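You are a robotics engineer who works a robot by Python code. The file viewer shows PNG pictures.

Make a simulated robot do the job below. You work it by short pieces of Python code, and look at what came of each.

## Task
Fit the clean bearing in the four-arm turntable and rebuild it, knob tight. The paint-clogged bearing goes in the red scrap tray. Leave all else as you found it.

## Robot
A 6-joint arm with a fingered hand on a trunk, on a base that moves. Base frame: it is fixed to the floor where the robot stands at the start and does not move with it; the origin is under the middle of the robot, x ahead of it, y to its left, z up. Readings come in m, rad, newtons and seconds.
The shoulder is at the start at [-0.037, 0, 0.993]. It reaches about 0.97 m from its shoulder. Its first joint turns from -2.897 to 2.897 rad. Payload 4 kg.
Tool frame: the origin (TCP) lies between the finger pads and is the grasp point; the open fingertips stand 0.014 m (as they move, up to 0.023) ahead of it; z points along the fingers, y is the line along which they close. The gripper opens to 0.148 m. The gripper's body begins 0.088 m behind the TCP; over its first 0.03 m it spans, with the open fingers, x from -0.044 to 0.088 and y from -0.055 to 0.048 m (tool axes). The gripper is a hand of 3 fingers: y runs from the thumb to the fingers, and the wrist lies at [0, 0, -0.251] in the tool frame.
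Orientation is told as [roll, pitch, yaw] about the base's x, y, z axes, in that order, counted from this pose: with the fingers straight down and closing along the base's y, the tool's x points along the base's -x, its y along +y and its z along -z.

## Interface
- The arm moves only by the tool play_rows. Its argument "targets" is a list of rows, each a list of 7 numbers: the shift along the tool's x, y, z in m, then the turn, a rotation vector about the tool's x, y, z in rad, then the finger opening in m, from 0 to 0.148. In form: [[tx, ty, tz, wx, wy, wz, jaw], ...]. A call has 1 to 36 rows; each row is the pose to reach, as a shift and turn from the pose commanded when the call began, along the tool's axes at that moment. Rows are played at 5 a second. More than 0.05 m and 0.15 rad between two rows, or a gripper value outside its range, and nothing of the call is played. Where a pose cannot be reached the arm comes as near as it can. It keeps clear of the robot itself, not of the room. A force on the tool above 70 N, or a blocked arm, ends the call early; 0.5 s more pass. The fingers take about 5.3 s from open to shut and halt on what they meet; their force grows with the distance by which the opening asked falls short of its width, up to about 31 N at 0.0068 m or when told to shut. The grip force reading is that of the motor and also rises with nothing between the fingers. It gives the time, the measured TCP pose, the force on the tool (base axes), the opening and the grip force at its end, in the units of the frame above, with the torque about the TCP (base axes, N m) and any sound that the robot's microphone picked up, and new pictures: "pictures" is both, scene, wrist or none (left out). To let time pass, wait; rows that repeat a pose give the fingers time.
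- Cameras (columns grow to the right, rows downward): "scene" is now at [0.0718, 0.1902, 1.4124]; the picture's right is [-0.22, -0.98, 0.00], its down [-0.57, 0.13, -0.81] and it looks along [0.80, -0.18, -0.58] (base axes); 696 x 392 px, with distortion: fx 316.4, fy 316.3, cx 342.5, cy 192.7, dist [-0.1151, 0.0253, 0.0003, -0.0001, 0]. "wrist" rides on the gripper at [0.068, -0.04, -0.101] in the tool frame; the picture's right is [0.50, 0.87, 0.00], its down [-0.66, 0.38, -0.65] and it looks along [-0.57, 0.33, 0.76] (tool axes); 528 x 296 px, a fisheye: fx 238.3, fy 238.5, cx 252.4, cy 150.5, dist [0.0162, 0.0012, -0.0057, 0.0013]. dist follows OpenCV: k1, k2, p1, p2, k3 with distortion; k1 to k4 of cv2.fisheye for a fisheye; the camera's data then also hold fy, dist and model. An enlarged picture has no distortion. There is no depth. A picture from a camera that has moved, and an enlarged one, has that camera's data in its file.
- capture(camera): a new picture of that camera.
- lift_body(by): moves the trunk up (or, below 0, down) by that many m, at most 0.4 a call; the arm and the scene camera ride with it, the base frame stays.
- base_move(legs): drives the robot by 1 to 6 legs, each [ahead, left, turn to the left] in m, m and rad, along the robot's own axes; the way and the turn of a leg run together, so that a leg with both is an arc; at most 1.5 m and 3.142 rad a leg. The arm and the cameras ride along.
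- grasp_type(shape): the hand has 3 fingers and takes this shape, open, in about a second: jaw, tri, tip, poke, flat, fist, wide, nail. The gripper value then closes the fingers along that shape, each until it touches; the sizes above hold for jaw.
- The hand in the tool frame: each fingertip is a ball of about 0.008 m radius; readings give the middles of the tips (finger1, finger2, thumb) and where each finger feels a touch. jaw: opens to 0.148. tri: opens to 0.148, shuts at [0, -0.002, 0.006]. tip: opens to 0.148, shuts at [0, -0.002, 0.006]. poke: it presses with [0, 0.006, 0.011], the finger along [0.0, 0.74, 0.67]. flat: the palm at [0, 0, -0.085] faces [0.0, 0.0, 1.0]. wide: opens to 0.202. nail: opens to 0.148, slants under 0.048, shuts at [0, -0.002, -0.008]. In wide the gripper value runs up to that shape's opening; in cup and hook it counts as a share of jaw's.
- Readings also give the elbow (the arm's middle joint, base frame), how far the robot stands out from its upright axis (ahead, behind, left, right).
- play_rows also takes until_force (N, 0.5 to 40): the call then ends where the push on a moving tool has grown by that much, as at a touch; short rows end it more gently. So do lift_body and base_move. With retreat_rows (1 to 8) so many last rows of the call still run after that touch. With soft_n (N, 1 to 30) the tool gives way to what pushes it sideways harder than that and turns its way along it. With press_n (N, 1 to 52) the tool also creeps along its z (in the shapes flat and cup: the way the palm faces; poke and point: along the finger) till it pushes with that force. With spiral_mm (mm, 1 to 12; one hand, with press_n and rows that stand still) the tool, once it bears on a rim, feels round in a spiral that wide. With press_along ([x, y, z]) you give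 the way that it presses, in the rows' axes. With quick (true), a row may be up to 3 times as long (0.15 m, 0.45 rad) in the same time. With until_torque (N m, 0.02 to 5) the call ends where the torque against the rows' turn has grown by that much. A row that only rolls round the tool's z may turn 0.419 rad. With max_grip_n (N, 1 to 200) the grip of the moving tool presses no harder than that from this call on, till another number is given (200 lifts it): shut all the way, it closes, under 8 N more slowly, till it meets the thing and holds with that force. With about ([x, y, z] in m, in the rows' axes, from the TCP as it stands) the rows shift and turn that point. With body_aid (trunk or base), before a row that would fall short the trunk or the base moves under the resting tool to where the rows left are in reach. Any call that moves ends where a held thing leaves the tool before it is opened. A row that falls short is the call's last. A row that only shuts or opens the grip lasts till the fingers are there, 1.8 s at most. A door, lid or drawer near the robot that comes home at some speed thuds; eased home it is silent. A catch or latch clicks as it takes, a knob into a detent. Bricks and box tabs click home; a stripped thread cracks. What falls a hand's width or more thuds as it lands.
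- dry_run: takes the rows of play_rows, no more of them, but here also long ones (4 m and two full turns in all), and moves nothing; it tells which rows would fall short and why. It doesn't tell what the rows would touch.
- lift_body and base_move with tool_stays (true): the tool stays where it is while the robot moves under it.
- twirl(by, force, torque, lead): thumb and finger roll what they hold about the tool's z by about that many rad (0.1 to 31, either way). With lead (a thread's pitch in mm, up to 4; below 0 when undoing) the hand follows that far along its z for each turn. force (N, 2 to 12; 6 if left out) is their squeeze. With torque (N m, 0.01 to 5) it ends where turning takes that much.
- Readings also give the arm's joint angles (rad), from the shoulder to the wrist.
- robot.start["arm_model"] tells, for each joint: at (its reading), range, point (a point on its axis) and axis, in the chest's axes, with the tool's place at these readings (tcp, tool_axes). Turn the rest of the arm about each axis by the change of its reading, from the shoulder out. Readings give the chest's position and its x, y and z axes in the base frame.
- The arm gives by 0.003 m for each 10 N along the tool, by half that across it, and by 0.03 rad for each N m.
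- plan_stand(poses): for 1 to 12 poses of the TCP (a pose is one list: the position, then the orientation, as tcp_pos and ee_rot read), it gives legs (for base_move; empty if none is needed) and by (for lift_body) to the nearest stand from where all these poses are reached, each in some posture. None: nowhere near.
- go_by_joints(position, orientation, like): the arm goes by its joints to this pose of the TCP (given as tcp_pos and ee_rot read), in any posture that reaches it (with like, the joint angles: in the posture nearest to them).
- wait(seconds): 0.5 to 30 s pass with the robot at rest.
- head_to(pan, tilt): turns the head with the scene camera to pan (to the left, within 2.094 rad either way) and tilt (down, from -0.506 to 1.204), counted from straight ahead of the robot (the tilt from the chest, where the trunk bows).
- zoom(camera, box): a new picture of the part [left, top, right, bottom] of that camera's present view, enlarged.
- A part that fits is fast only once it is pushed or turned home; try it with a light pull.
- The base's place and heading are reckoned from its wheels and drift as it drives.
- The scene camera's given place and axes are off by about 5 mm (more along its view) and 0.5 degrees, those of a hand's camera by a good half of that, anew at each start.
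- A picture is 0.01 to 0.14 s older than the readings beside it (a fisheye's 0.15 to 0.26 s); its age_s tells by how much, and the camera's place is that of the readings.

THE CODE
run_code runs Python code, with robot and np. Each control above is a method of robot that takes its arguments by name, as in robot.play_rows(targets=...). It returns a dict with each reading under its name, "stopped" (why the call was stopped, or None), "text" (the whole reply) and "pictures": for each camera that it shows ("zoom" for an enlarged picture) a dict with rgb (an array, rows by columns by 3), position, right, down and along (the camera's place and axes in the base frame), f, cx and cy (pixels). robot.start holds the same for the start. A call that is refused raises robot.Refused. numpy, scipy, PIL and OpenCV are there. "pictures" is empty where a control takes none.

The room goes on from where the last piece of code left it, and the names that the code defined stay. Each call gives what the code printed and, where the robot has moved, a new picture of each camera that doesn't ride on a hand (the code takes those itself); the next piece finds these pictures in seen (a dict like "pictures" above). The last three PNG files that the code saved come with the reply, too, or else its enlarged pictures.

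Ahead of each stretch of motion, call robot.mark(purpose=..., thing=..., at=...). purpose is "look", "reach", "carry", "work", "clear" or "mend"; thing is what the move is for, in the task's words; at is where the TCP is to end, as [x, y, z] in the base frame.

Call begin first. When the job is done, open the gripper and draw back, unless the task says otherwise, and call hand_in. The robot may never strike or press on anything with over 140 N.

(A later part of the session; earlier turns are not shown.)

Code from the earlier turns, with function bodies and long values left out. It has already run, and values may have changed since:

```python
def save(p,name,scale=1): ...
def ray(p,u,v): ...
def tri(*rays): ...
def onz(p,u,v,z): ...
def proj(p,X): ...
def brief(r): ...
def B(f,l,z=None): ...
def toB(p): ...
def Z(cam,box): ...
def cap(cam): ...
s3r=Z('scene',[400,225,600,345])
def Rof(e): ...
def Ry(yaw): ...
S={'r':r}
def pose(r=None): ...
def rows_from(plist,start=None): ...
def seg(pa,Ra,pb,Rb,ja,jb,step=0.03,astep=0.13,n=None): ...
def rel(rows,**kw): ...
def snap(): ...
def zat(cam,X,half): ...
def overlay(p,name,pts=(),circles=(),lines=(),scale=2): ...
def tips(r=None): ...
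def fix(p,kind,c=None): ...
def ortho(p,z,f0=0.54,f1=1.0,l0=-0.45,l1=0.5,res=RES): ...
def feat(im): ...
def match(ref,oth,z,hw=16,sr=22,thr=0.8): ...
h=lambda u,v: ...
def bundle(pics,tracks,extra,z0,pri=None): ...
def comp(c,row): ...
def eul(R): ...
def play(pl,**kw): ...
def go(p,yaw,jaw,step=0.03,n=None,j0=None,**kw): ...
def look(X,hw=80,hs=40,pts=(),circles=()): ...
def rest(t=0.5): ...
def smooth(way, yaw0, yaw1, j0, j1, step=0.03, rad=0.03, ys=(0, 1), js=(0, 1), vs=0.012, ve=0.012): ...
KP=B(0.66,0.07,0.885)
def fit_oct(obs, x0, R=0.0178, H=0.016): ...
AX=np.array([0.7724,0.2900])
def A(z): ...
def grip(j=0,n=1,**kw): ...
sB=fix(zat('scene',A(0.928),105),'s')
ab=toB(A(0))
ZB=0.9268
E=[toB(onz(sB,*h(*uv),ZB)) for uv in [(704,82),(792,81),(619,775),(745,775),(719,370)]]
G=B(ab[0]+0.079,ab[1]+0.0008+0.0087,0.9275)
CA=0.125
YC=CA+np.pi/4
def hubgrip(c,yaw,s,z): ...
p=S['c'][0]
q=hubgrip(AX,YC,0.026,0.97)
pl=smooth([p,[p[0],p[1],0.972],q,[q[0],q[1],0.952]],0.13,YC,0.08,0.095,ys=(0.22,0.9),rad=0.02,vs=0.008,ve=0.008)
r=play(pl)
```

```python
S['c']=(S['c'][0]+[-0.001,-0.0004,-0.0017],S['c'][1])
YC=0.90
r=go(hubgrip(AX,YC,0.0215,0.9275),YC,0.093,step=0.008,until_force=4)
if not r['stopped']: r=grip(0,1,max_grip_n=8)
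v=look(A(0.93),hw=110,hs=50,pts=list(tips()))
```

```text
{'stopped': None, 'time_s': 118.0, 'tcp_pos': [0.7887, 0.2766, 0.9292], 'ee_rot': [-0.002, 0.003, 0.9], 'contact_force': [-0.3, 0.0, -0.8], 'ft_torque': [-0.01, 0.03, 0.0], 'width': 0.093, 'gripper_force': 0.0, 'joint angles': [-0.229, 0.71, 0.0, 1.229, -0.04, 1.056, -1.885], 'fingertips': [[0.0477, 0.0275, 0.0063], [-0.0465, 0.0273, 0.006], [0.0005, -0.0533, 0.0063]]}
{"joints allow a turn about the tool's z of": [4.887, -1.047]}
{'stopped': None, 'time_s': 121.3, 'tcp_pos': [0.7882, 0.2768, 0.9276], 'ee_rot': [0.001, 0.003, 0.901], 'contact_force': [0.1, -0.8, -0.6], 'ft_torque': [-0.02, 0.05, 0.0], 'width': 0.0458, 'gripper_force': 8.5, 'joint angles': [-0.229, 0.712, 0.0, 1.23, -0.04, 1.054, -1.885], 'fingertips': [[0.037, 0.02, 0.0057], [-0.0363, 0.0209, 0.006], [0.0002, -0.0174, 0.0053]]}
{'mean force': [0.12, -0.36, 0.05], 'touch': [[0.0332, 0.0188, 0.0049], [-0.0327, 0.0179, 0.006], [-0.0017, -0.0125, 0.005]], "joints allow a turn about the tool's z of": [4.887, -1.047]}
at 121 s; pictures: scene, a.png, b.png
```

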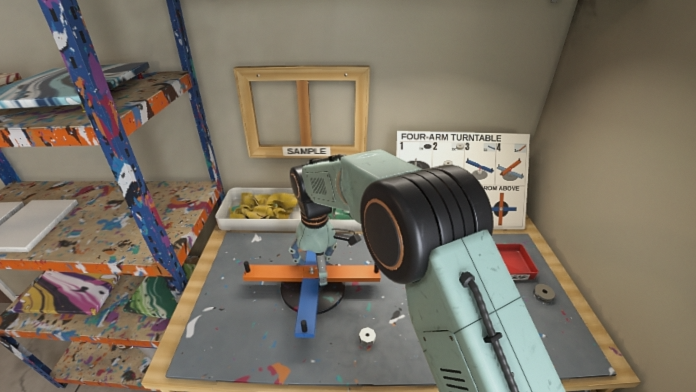

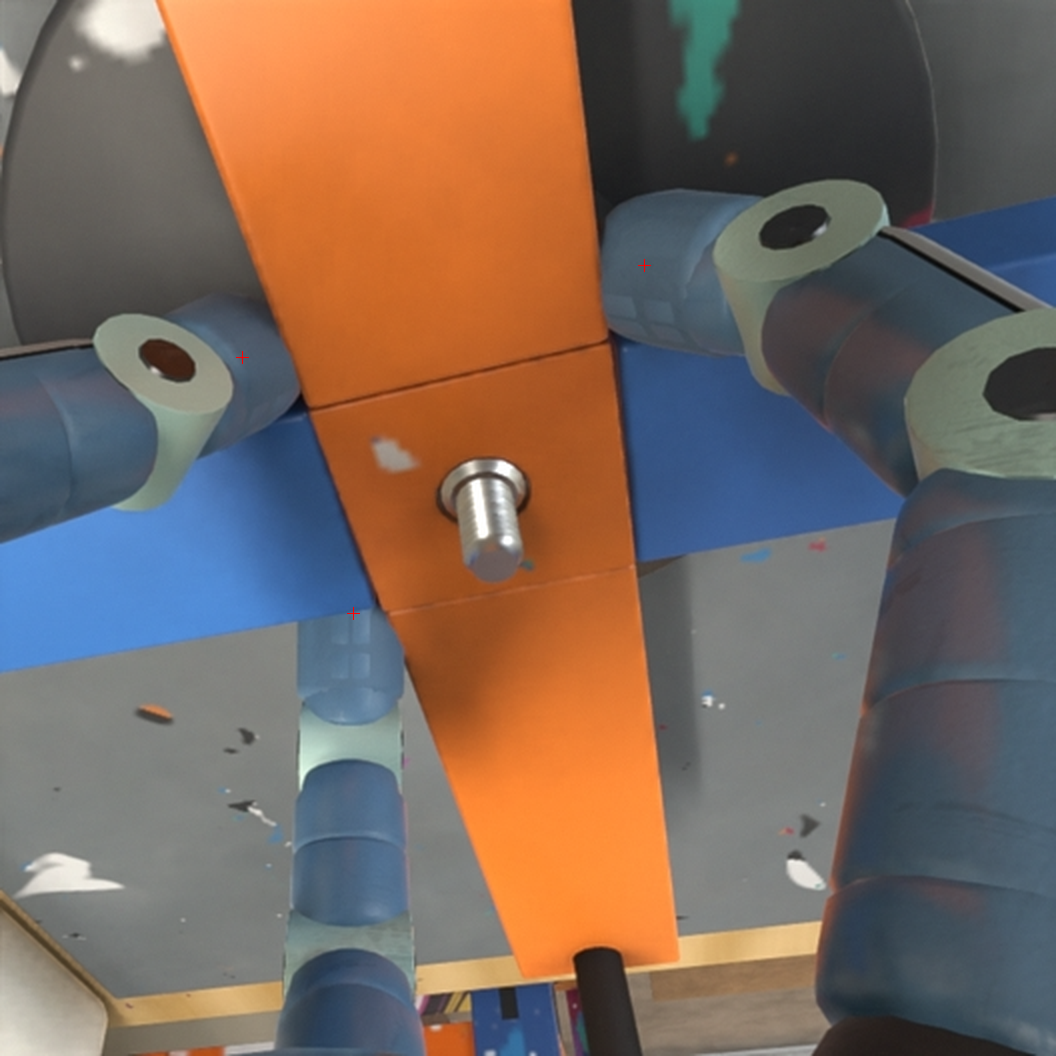

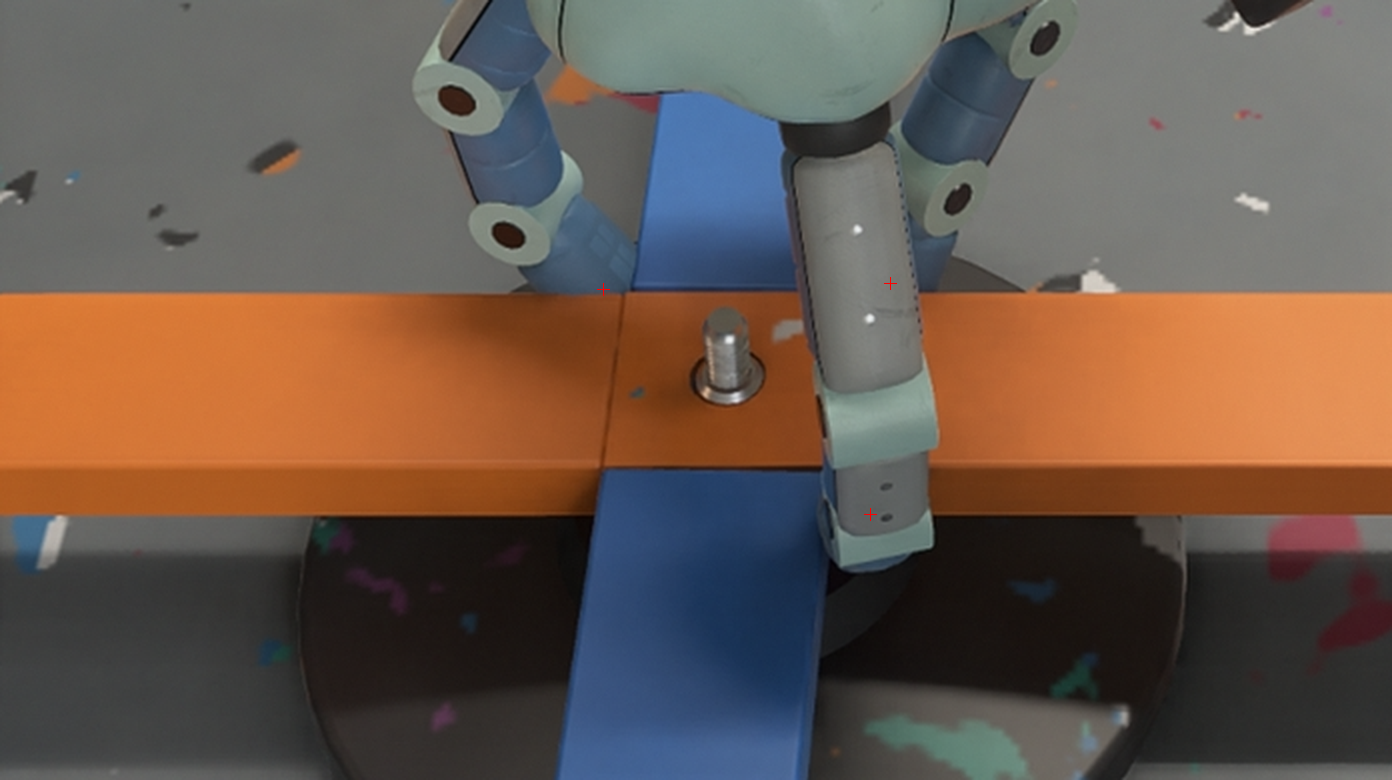

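```python
VC0=v;VC0['hw']=zat('wrist',A(0.93),40);VC0['hs']=zat('scene',A(0.932),20)
CP=B(0.775,-0.085)
robot.mark(purpose='carry',thing='turntable arms (blue bar with the orange bar on it)',at=hubgrip(CP,YC,0.021,0.884).tolist())
r=grip(0,1,max_grip_n=20)
r=go(S['c'][0]+[0.0005,0.0003,0.02],YC,0,step=0.004,until_force=9)
v=look(A(0.94),hw=110,hs=90,pts=list(tips()))
```

```text
{'stopped': None, 'time_s': 122.0, 'tcp_pos': [0.7881, 0.2767, 0.9273], 'ee_rot': [0.001, 0.003, 0.901], 'contact_force': [-1.6, 0.5, -0.3], 'ft_torque': [0.07, 0.04, 0.02], 'width': 0.0454, 'gripper_force': 20.2, 'joint angles': [-0.229, 0.712, 0.0, 1.23, -0.038, 1.054, -1.885], 'fingertips': [[0.0363, 0.02, 0.0047], [-0.0362, 0.0204, 0.0049], [-0.0003, -0.0155, 0.0034]]}
{'mean force': [-0.35, 0.33, 0.18], 'touch': [[0.0336, 0.0185, 0.0051], [-0.0321, 0.0172, 0.0053], [-0.001, -0.012, 0.0037]], "joints allow a turn about the tool's z of": [4.887, -1.047]}
{'stopped': None, 'time_s': 123.7, 'tcp_pos': [0.7903, 0.2786, 0.9458], 'ee_rot': [0.0, 0.002, 0.899], 'contact_force': [0.0, -0.4, -4.1], 'ft_torque': [-0.03, -0.03, -0.02], 'width': 0.0453, 'gripper_force': 20.1, 'joint angles': [-0.23, 0.691, 0.0, 1.21, -0.042, 1.094, -1.883], 'fingertips': [[0.0363, 0.02, 0.0047], [-0.0362, 0.0204, 0.0049], [-0.0003, -0.0149, 0.0046]]}
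{'touch': [[0.0322, 0.0182, 0.0054], [-0.0322, 0.0176, 0.0053], [-0.0006, -0.0123, 0.0038]], "joints allow a turn about the tool's z of": [4.887, -1.047]}
at 124 s; pictures: scene, a.png, b.png
```

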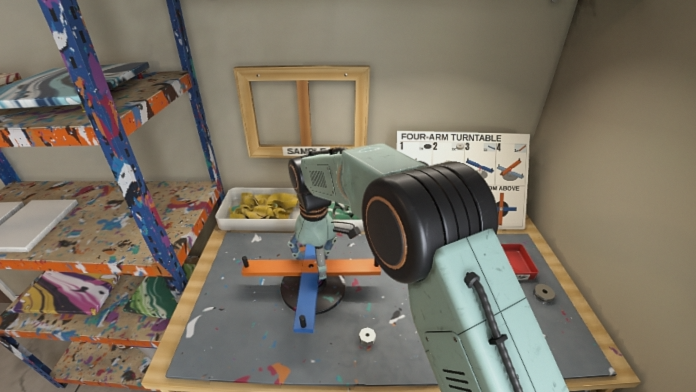

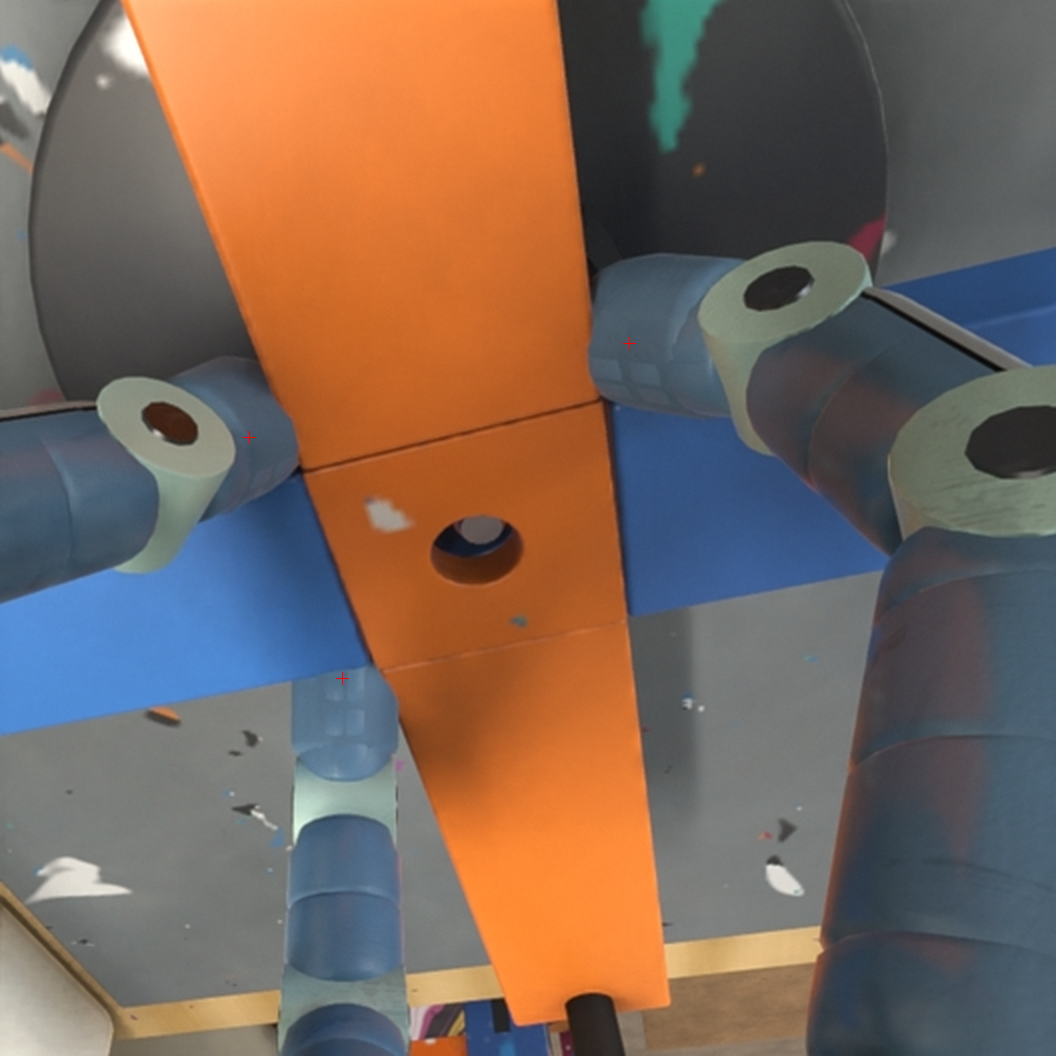

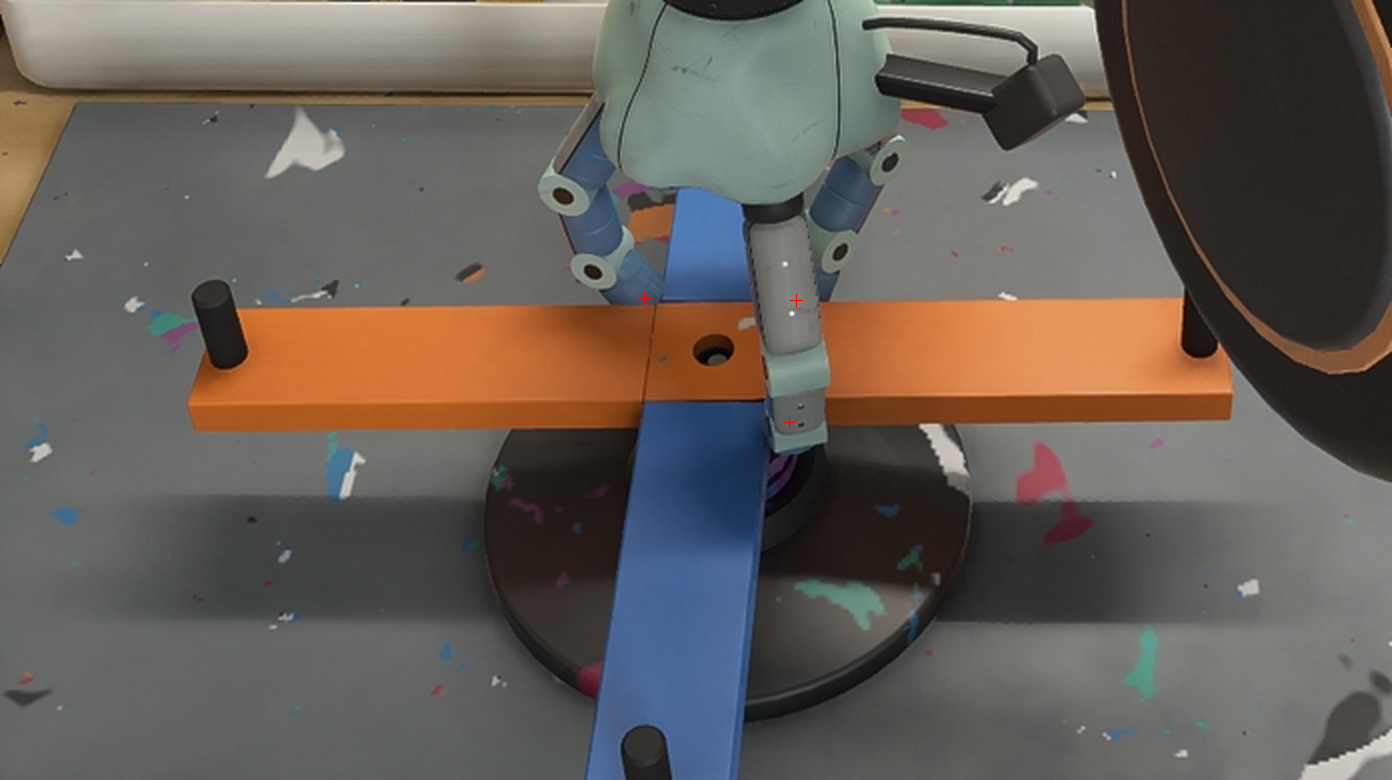

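```python
VC1=v
p=S['c'][0];q=hubgrip(CP,YC,0.021,0.895)
pl=smooth([p,[p[0],p[1],0.99],[q[0],q[1],0.98],q],YC,YC,0,0,rad=0.022,vs=0.005,ve=0.006,step=0.022)
print(len(pl),robot.dry_run(targets=rows_from(pl,S['c']))['text'])
r=play(pl)
if not r['stopped']:
    r=go([q[0],q[1],0.878],YC,0,step=0.002,until_force=4)
v=look(pose()[0],hw=125,hs=110,pts=list(tips()))
```

```text
21 every row is in reach
fingertips at the last pose, as now bent (base frame): [[0.758, -0.024, 0.891], [0.803, 0.032, 0.891], [0.808, -0.018, 0.892]]
{'stopped': None, 'time_s': 128.4, 'tcp_pos': [0.7974, -0.0072, 0.897], 'ee_rot': [-0.004, 0.001, 0.899], 'contact_force': [-1.2, -0.3, -2.8], 'ft_torque': [-0.05, -0.03, 0.01], 'width': 0.0444, 'gripper_force': 20.0, 'joint angles': [0.253, 0.546, 0.0, 1.663, 0.049, 0.784, -2.414], 'fingertips': [[0.0359, 0.0183, 0.0043], [-0.0342, 0.0206, 0.0046], [0.0002, -0.0159, 0.0057]]}
{'touch': [[0.0326, 0.0177, 0.0056], [-0.0321, 0.0171, 0.0049], [-0.0006, -0.0128, 0.0049]], "joints allow a turn about the tool's z of": [5.411, -0.524]}
{'stopped': "stopped in row 9: the force on the tool changed by as much as was asked; the commanded pose now lies on the row's line, as far along as the tool got", 'time_s': 130.7, 'tcp_pos': [0.7963, -0.0091, 0.8833], 'ee_rot': [-0.001, 0.002, 0.898], 'contact_force': [0.3, 0.0, -1.7], 'ft_torque': [0.01, -0.02, -0.02], 'width': 0.0444, 'gripper_force': 19.9, 'joint angles': [0.253, 0.567, 0.0, 1.667, 0.052, 0.761, -2.419], 'fingertips': [[0.0358, 0.0207, 0.0049], [-0.0352, 0.0195, 0.0047], [0.0002, -0.0159, 0.0057]]}

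{'touch': [[0.0322, 0.0177, 0.0044], [-0.0324, 0.0167, 0.0057], [-0.0007, -0.0121, 0.0053]], "joints allow a turn about the tool's z of": [5.411, -0.524], 'stopped in row 9': "the force on the tool changed by as much as was asked; the commanded pose now lies on the row's line, as far along as the tool got"}
at 131 s; pictures: scene, a.png, b.png
```

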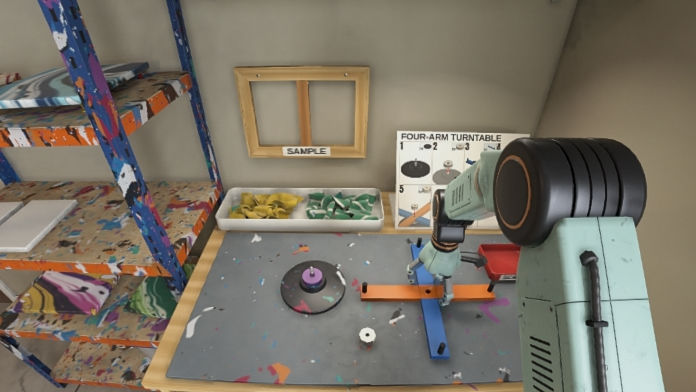

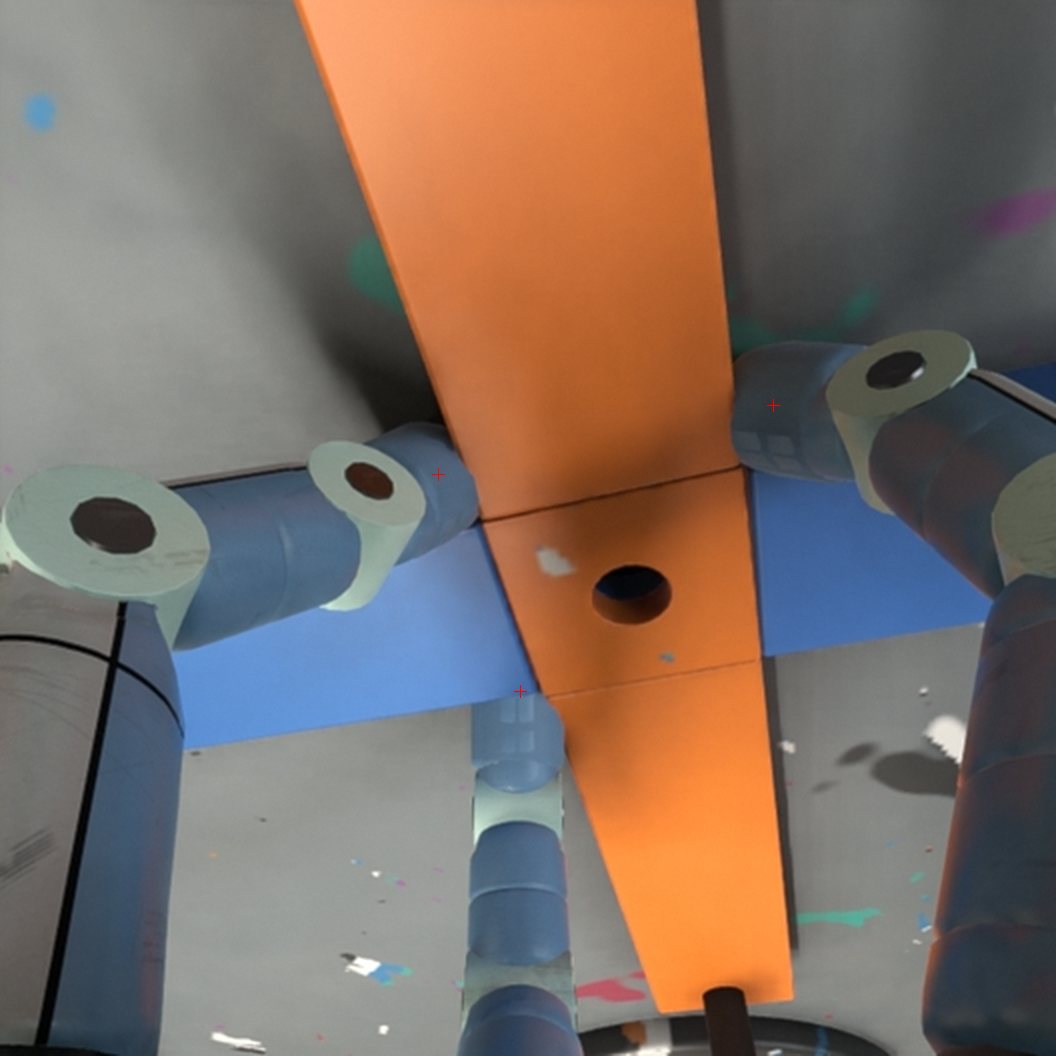

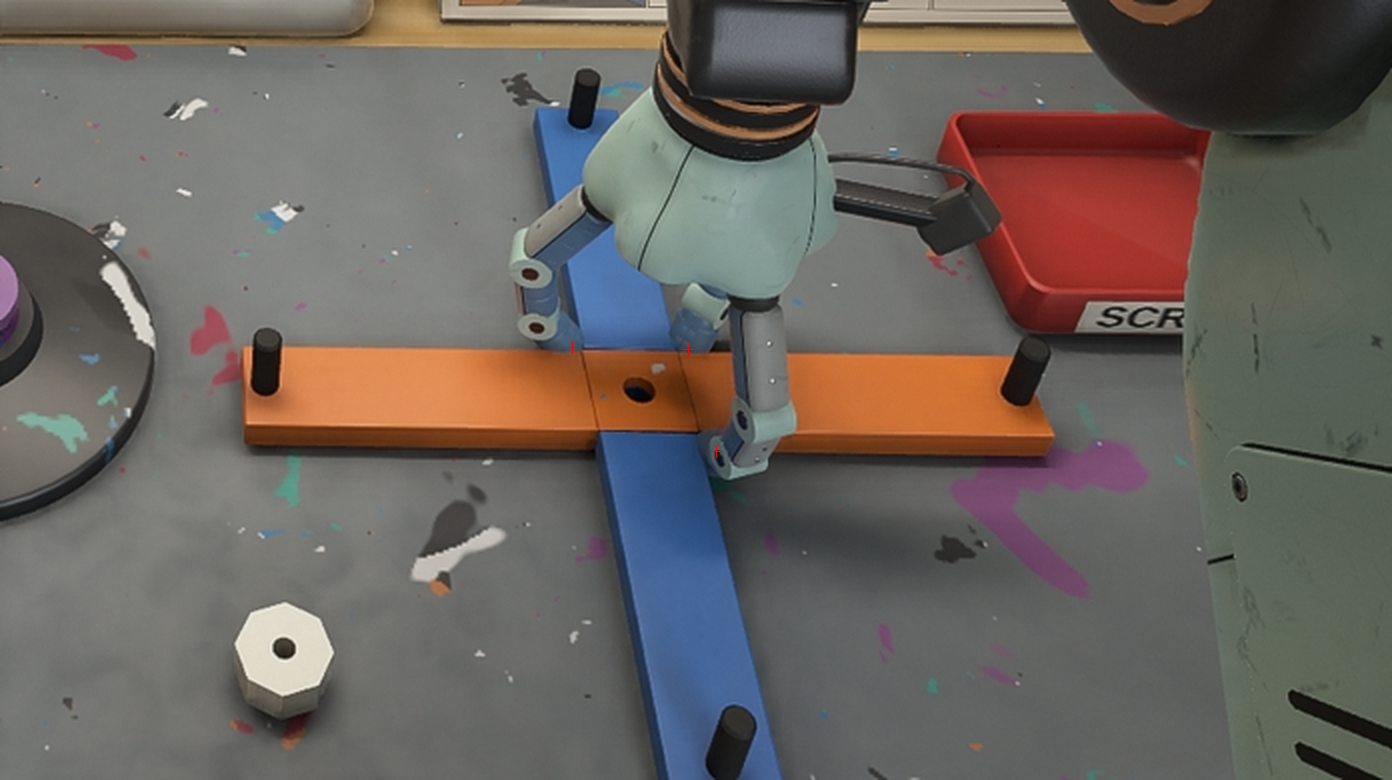

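```python
VC2=v;CG=np.array(r['tcp_pos'])
S['c']=(np.array([q[0],q[1],0.8833]),Ry(YC))
robot.mark(purpose='clear',thing='turntable arms (blue bar with the orange bar on it)',at=[q[0],q[1],0.95])
r=grip(0.092)
sA=fix(zat('scene',A(0.915),36),'s');overlay(sA,'a.png',pts=[A(0.914),A(0.942),A(0.899)],circles=[(A(0.914),0.024),(A(0.899),0.024)])
sB=fix(zat('scene',pose()[0],110),'s');overlay(sB,'b.png',pts=list(tips()))
sR=fix(s3r,'s');overlay(sR,'c.png')
```

```text
{'stopped': None, 'time_s': 132.6, 'tcp_pos': [0.7963, -0.009, 0.8835], 'ee_rot': [0.0, 0.001, 0.902], 'contact_force': [0.6, 0.0, 1.3], 'ft_torque': [0.03, -0.02, 0.06], 'width': 0.0935, 'gripper_force': 0.0, 'joint angles': [0.253, 0.569, 0.0, 1.665, 0.052, 0.763, -2.419], 'fingertips': [[0.0472, 0.0269, 0.0059], [-0.0464, 0.0275, 0.0056], [-0.0001, -0.0546, 0.0062]]}
{'mean force': [-0.09, -0.47, 0.14], 'touch': [None, [-0.0494, 0.0276, 0.0147], None], "joints allow a turn about the tool's z of": [5.411, -0.524]}
at 133 s; pictures: scene, a.png, b.png, c.png
```

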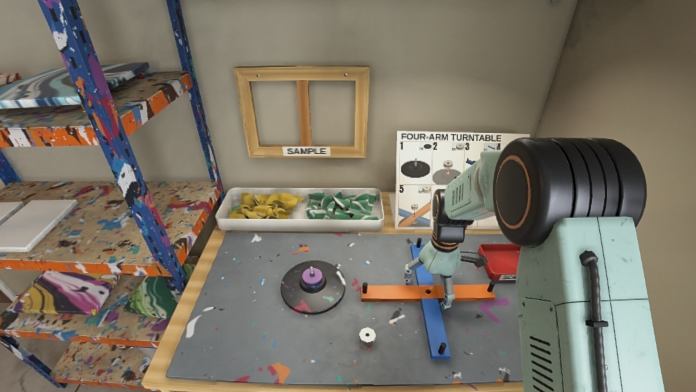

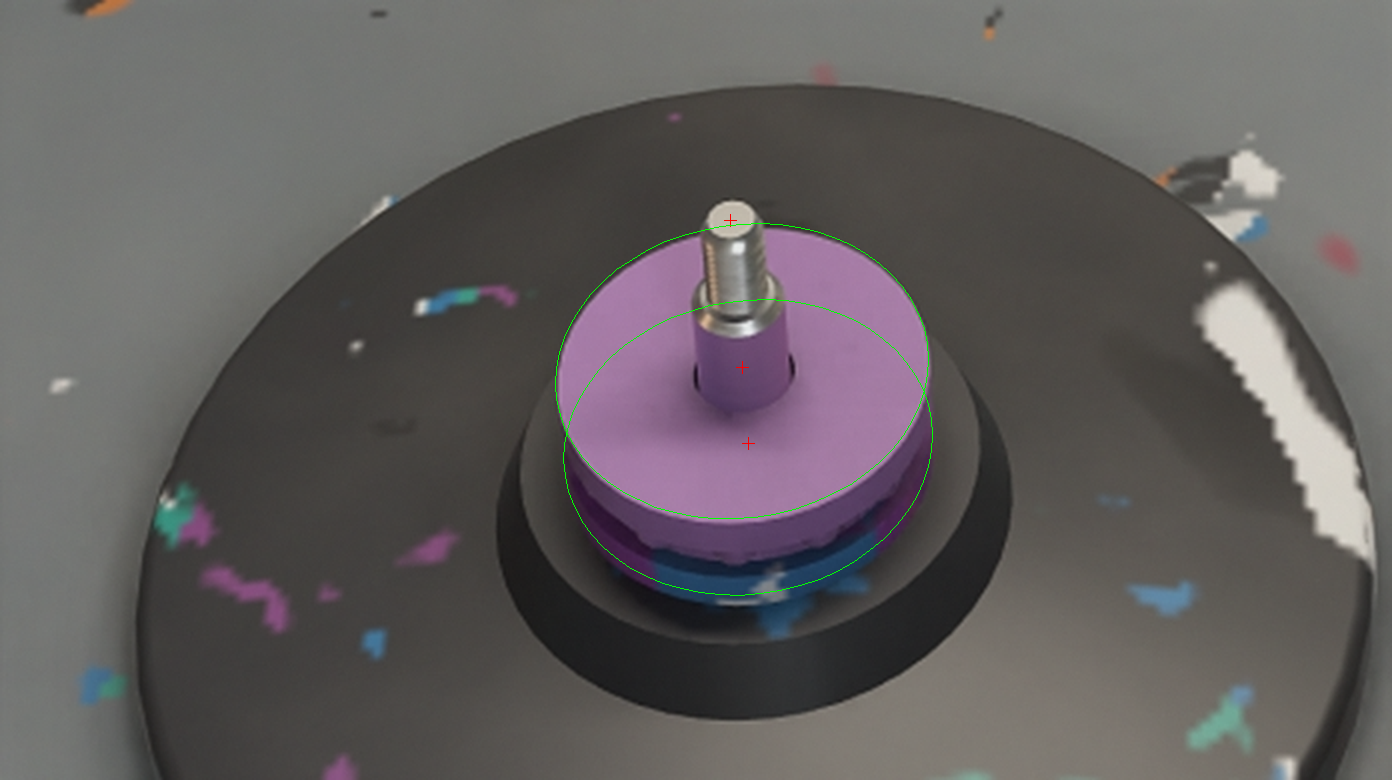

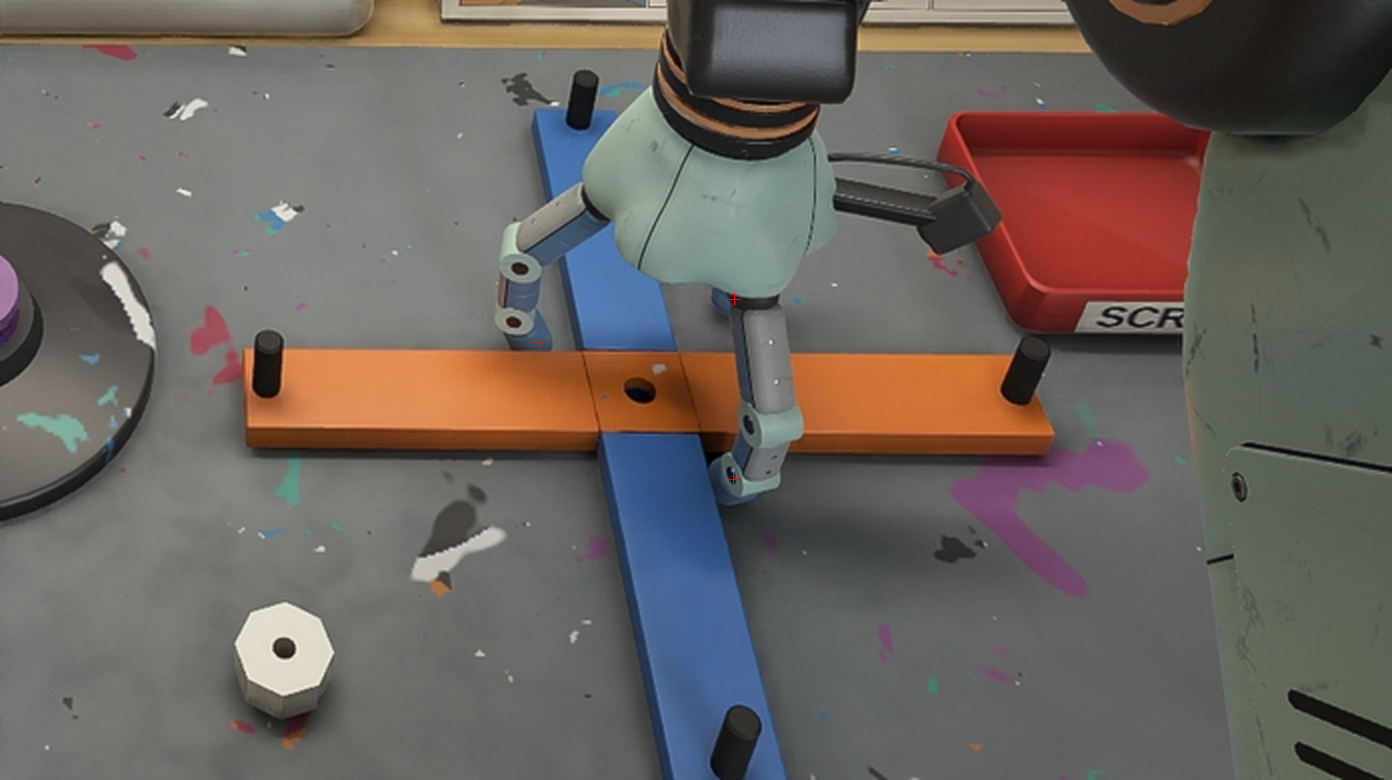

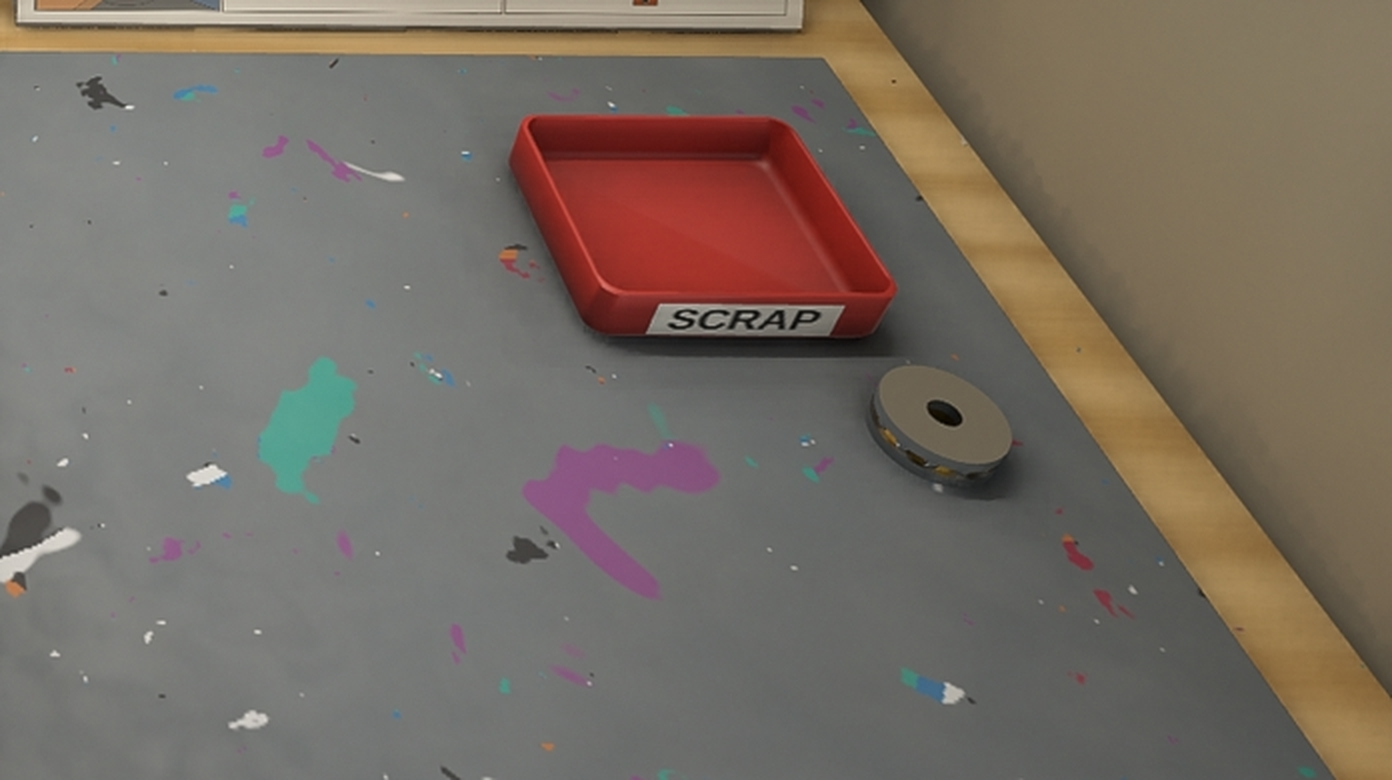

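```python
ZT=0.8688
CH=onz(sB,*h(640,390),ZT+0.013);print('cross hole',CH,toB(CH))
NB=onz(sR,*h(944.5,413),ZT+0.0165);print('new bearing',NB,toB(NB))
for z in (0.893,0.897): print([toB(onz(sR,*h(*uv),z)) for uv in [(520,115),(783,118),(902,293),(606,292)]])
print([toB(onz(sR,*h(*uv),ZT)) for uv in [(700,336),(823,58),(1392,700),(862,0),(400,30)]])
robot.mark(purpose='reach',thing='paint-clogged bearing',at=A(0.9125).tolist())
p=S['c'][0];YB=1.3
pl=smooth([p,[p[0],p[1],0.965],A(0.99),A(0.935)],YC,YB,0.092,0.07,ys=(0.2,0.85),js=(0.15,0.85),rad=0.04,vs=0.008,ve=0.008,step=0.035)
r=play(pl)
v=look(A(0.92),hw=100,hs=45,pts=[[t[0],t[1],0.9137] for t in tips()]+[[*pose()[0][:2],0.9137]],circles=[([t[0],t[1],0.9137],.009) for t in tips()])
```

```text
cross hole [0.7817 0.0046 0.8818] [ 0.7771 -0.0851  0.8818]
new bearing [ 0.8064 -0.2936  0.8853] [ 0.7674 -0.3841  0.8853]
[array([ 0.9308, -0.2644,  0.893 ]), array([ 0.9303, -0.3912,  0.893 ]), array([ 0.8236, -0.393 ,  0.893 ]), array([ 0.8226, -0.2639,  0.893 ])]
[array([ 0.9268, -0.2619,  0.897 ]), array([ 0.9262, -0.3879,  0.897 ]), array([ 0.8202, -0.3897,  0.897 ]), array([ 0.8193, -0.2615,  0.897 ])]
[array([ 0.8189, -0.3108,  0.8688]), array([ 0.9991, -0.4525,  0.8688]), array([ 0.6561, -0.4946,  0.8688]), array([ 1.0454, -0.496 ,  0.8688]), array([ 1.0182, -0.2376,  0.8688])]
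{'stopped': None, 'time_s': 136.0, 'tcp_pos': [0.7728, 0.2905, 0.9347], 'ee_rot': [0.0, 0.001, 1.297], 'contact_force': [-1.0, -0.5, 0.6], 'ft_torque': [0.01, -0.02, -0.02], 'width': 0.0691, 'gripper_force': 0.0, 'joint angles': [-0.264, 0.686, 0.0, 1.26, -0.044, 1.051, -2.248], 'fingertips': [[0.0373, 0.0219, 0.0061], [-0.037, 0.0209, 0.0069], [0.0002, -0.0427, 0.0063]]}
{"joints allow a turn about the tool's z of": [5.236, -0.698]}
at 136 s; pictures: scene, a.png, b.png
```

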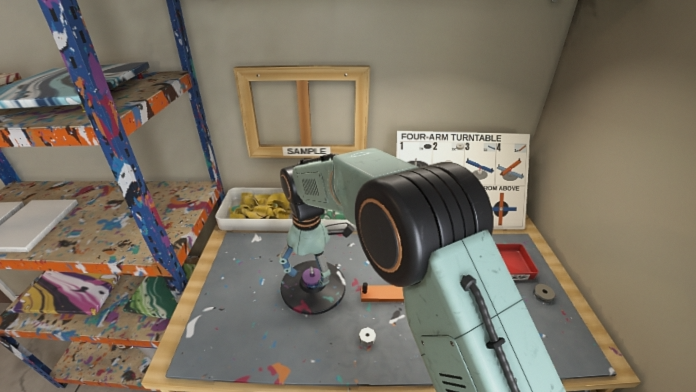

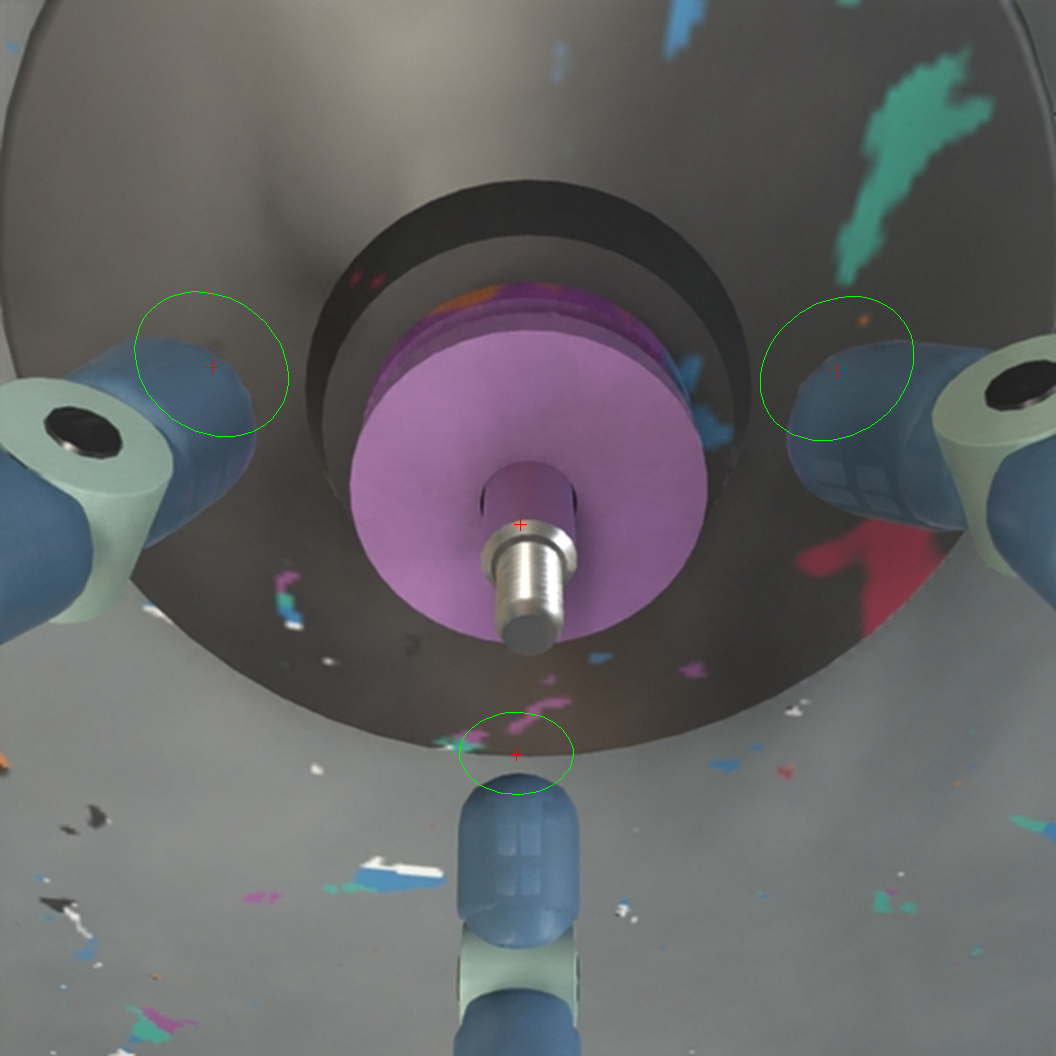

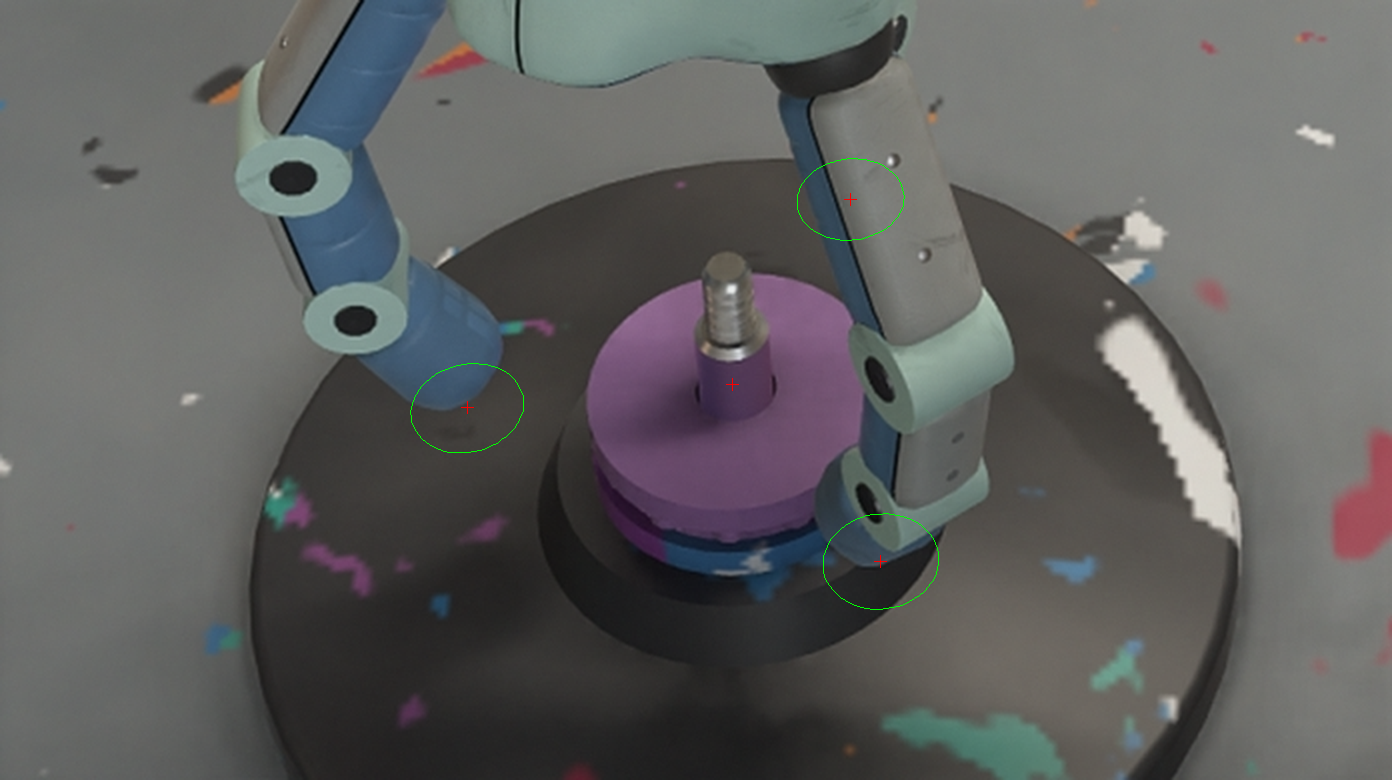

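```python
r=go(A(0.913)+[-0.0003,-0.0005,0],YB,0.066,step=0.008,until_force=4)
if not r['stopped']:
    r=grip(0,1,max_grip_n=14)
    VB0=look(A(0.915),hw=80,hs=36,pts=list(tips()))
    TR=B(0.872,-0.326,0.887)
    if all(t is not None for t in r.get('touch',[None])):
        robot.mark(purpose='carry',thing='paint-clogged bearing',at=TR.tolist())
        r=go(A(0.95),YB,0,step=0.005,until_force=7)
v=look(pose()[0],hw=100,hs=45,pts=list(tips()))
```

```text
{'stopped': None, 'time_s': 137.2, 'tcp_pos': [0.773, 0.2894, 0.9125], 'ee_rot': [0.0, -0.001, 1.297], 'contact_force': [0.3, 0.6, -0.6], 'ft_torque': [0.0, 0.0, 0.0], 'width': 0.0658, 'gripper_force': 0.0, 'joint angles': [-0.26, 0.712, 0.0, 1.278, -0.045, 1.007, -2.248], 'fingertips': [[0.0358, 0.0202, 0.0065], [-0.0353, 0.02, 0.0059], [0.0, -0.0415, 0.0065]]}
{"joints allow a turn about the tool's z of": [5.236, -0.698]}
{'stopped': None, 'time_s': 138.8, 'tcp_pos': [0.773, 0.2893, 0.9123], 'ee_rot': [0.0, -0.001, 1.297], 'contact_force': [0.1, -0.4, 1.2], 'ft_torque': [0.01, 0.01, -0.01], 'width': 0.0428, 'gripper_force': 13.8, 'joint angles': [-0.26, 0.712, 0.0, 1.278, -0.045, 1.005, -2.25], 'fingertips': [[0.0253, 0.015, 0.0049], [-0.0254, 0.0136, 0.0058], [-0.0003, -0.028, 0.0046]]}
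{'mean force': [0.02, -0.17, -0.15], 'touch': [[0.0205, 0.0129, 0.0047], [-0.0208, 0.011, 0.0063], [0.001, -0.0217, 0.0051]], "joints allow a turn about the tool's z of": [5.236, -0.698]}
{'stopped': None, 'time_s': 140.9, 'tcp_pos': [0.7727, 0.2905, 0.9499], 'ee_rot': [0.0, -0.001, 1.297], 'contact_force': [-0.6, 0.1, -2.5], 'ft_torque': [-0.01, -0.02, 0.0], 'width': 0.0426, 'gripper_force': 14.4, 'joint angles': [-0.265, 0.668, 0.0, 1.248, -0.044, 1.08, -2.248], 'fingertips': [[0.0253, 0.015, 0.0049], [-0.0254, 0.0136, 0.0058], [-0.0003, -0.028, 0.0046]]}
{'touch': [[0.0204, 0.0128, 0.0045], [-0.0214, 0.0109, 0.006], [0.0015, -0.0222, 0.0057]], "joints allow a turn about the tool's z of": [5.236, -0.698]}
at 141 s; pictures: scene, a.png, b.png
```

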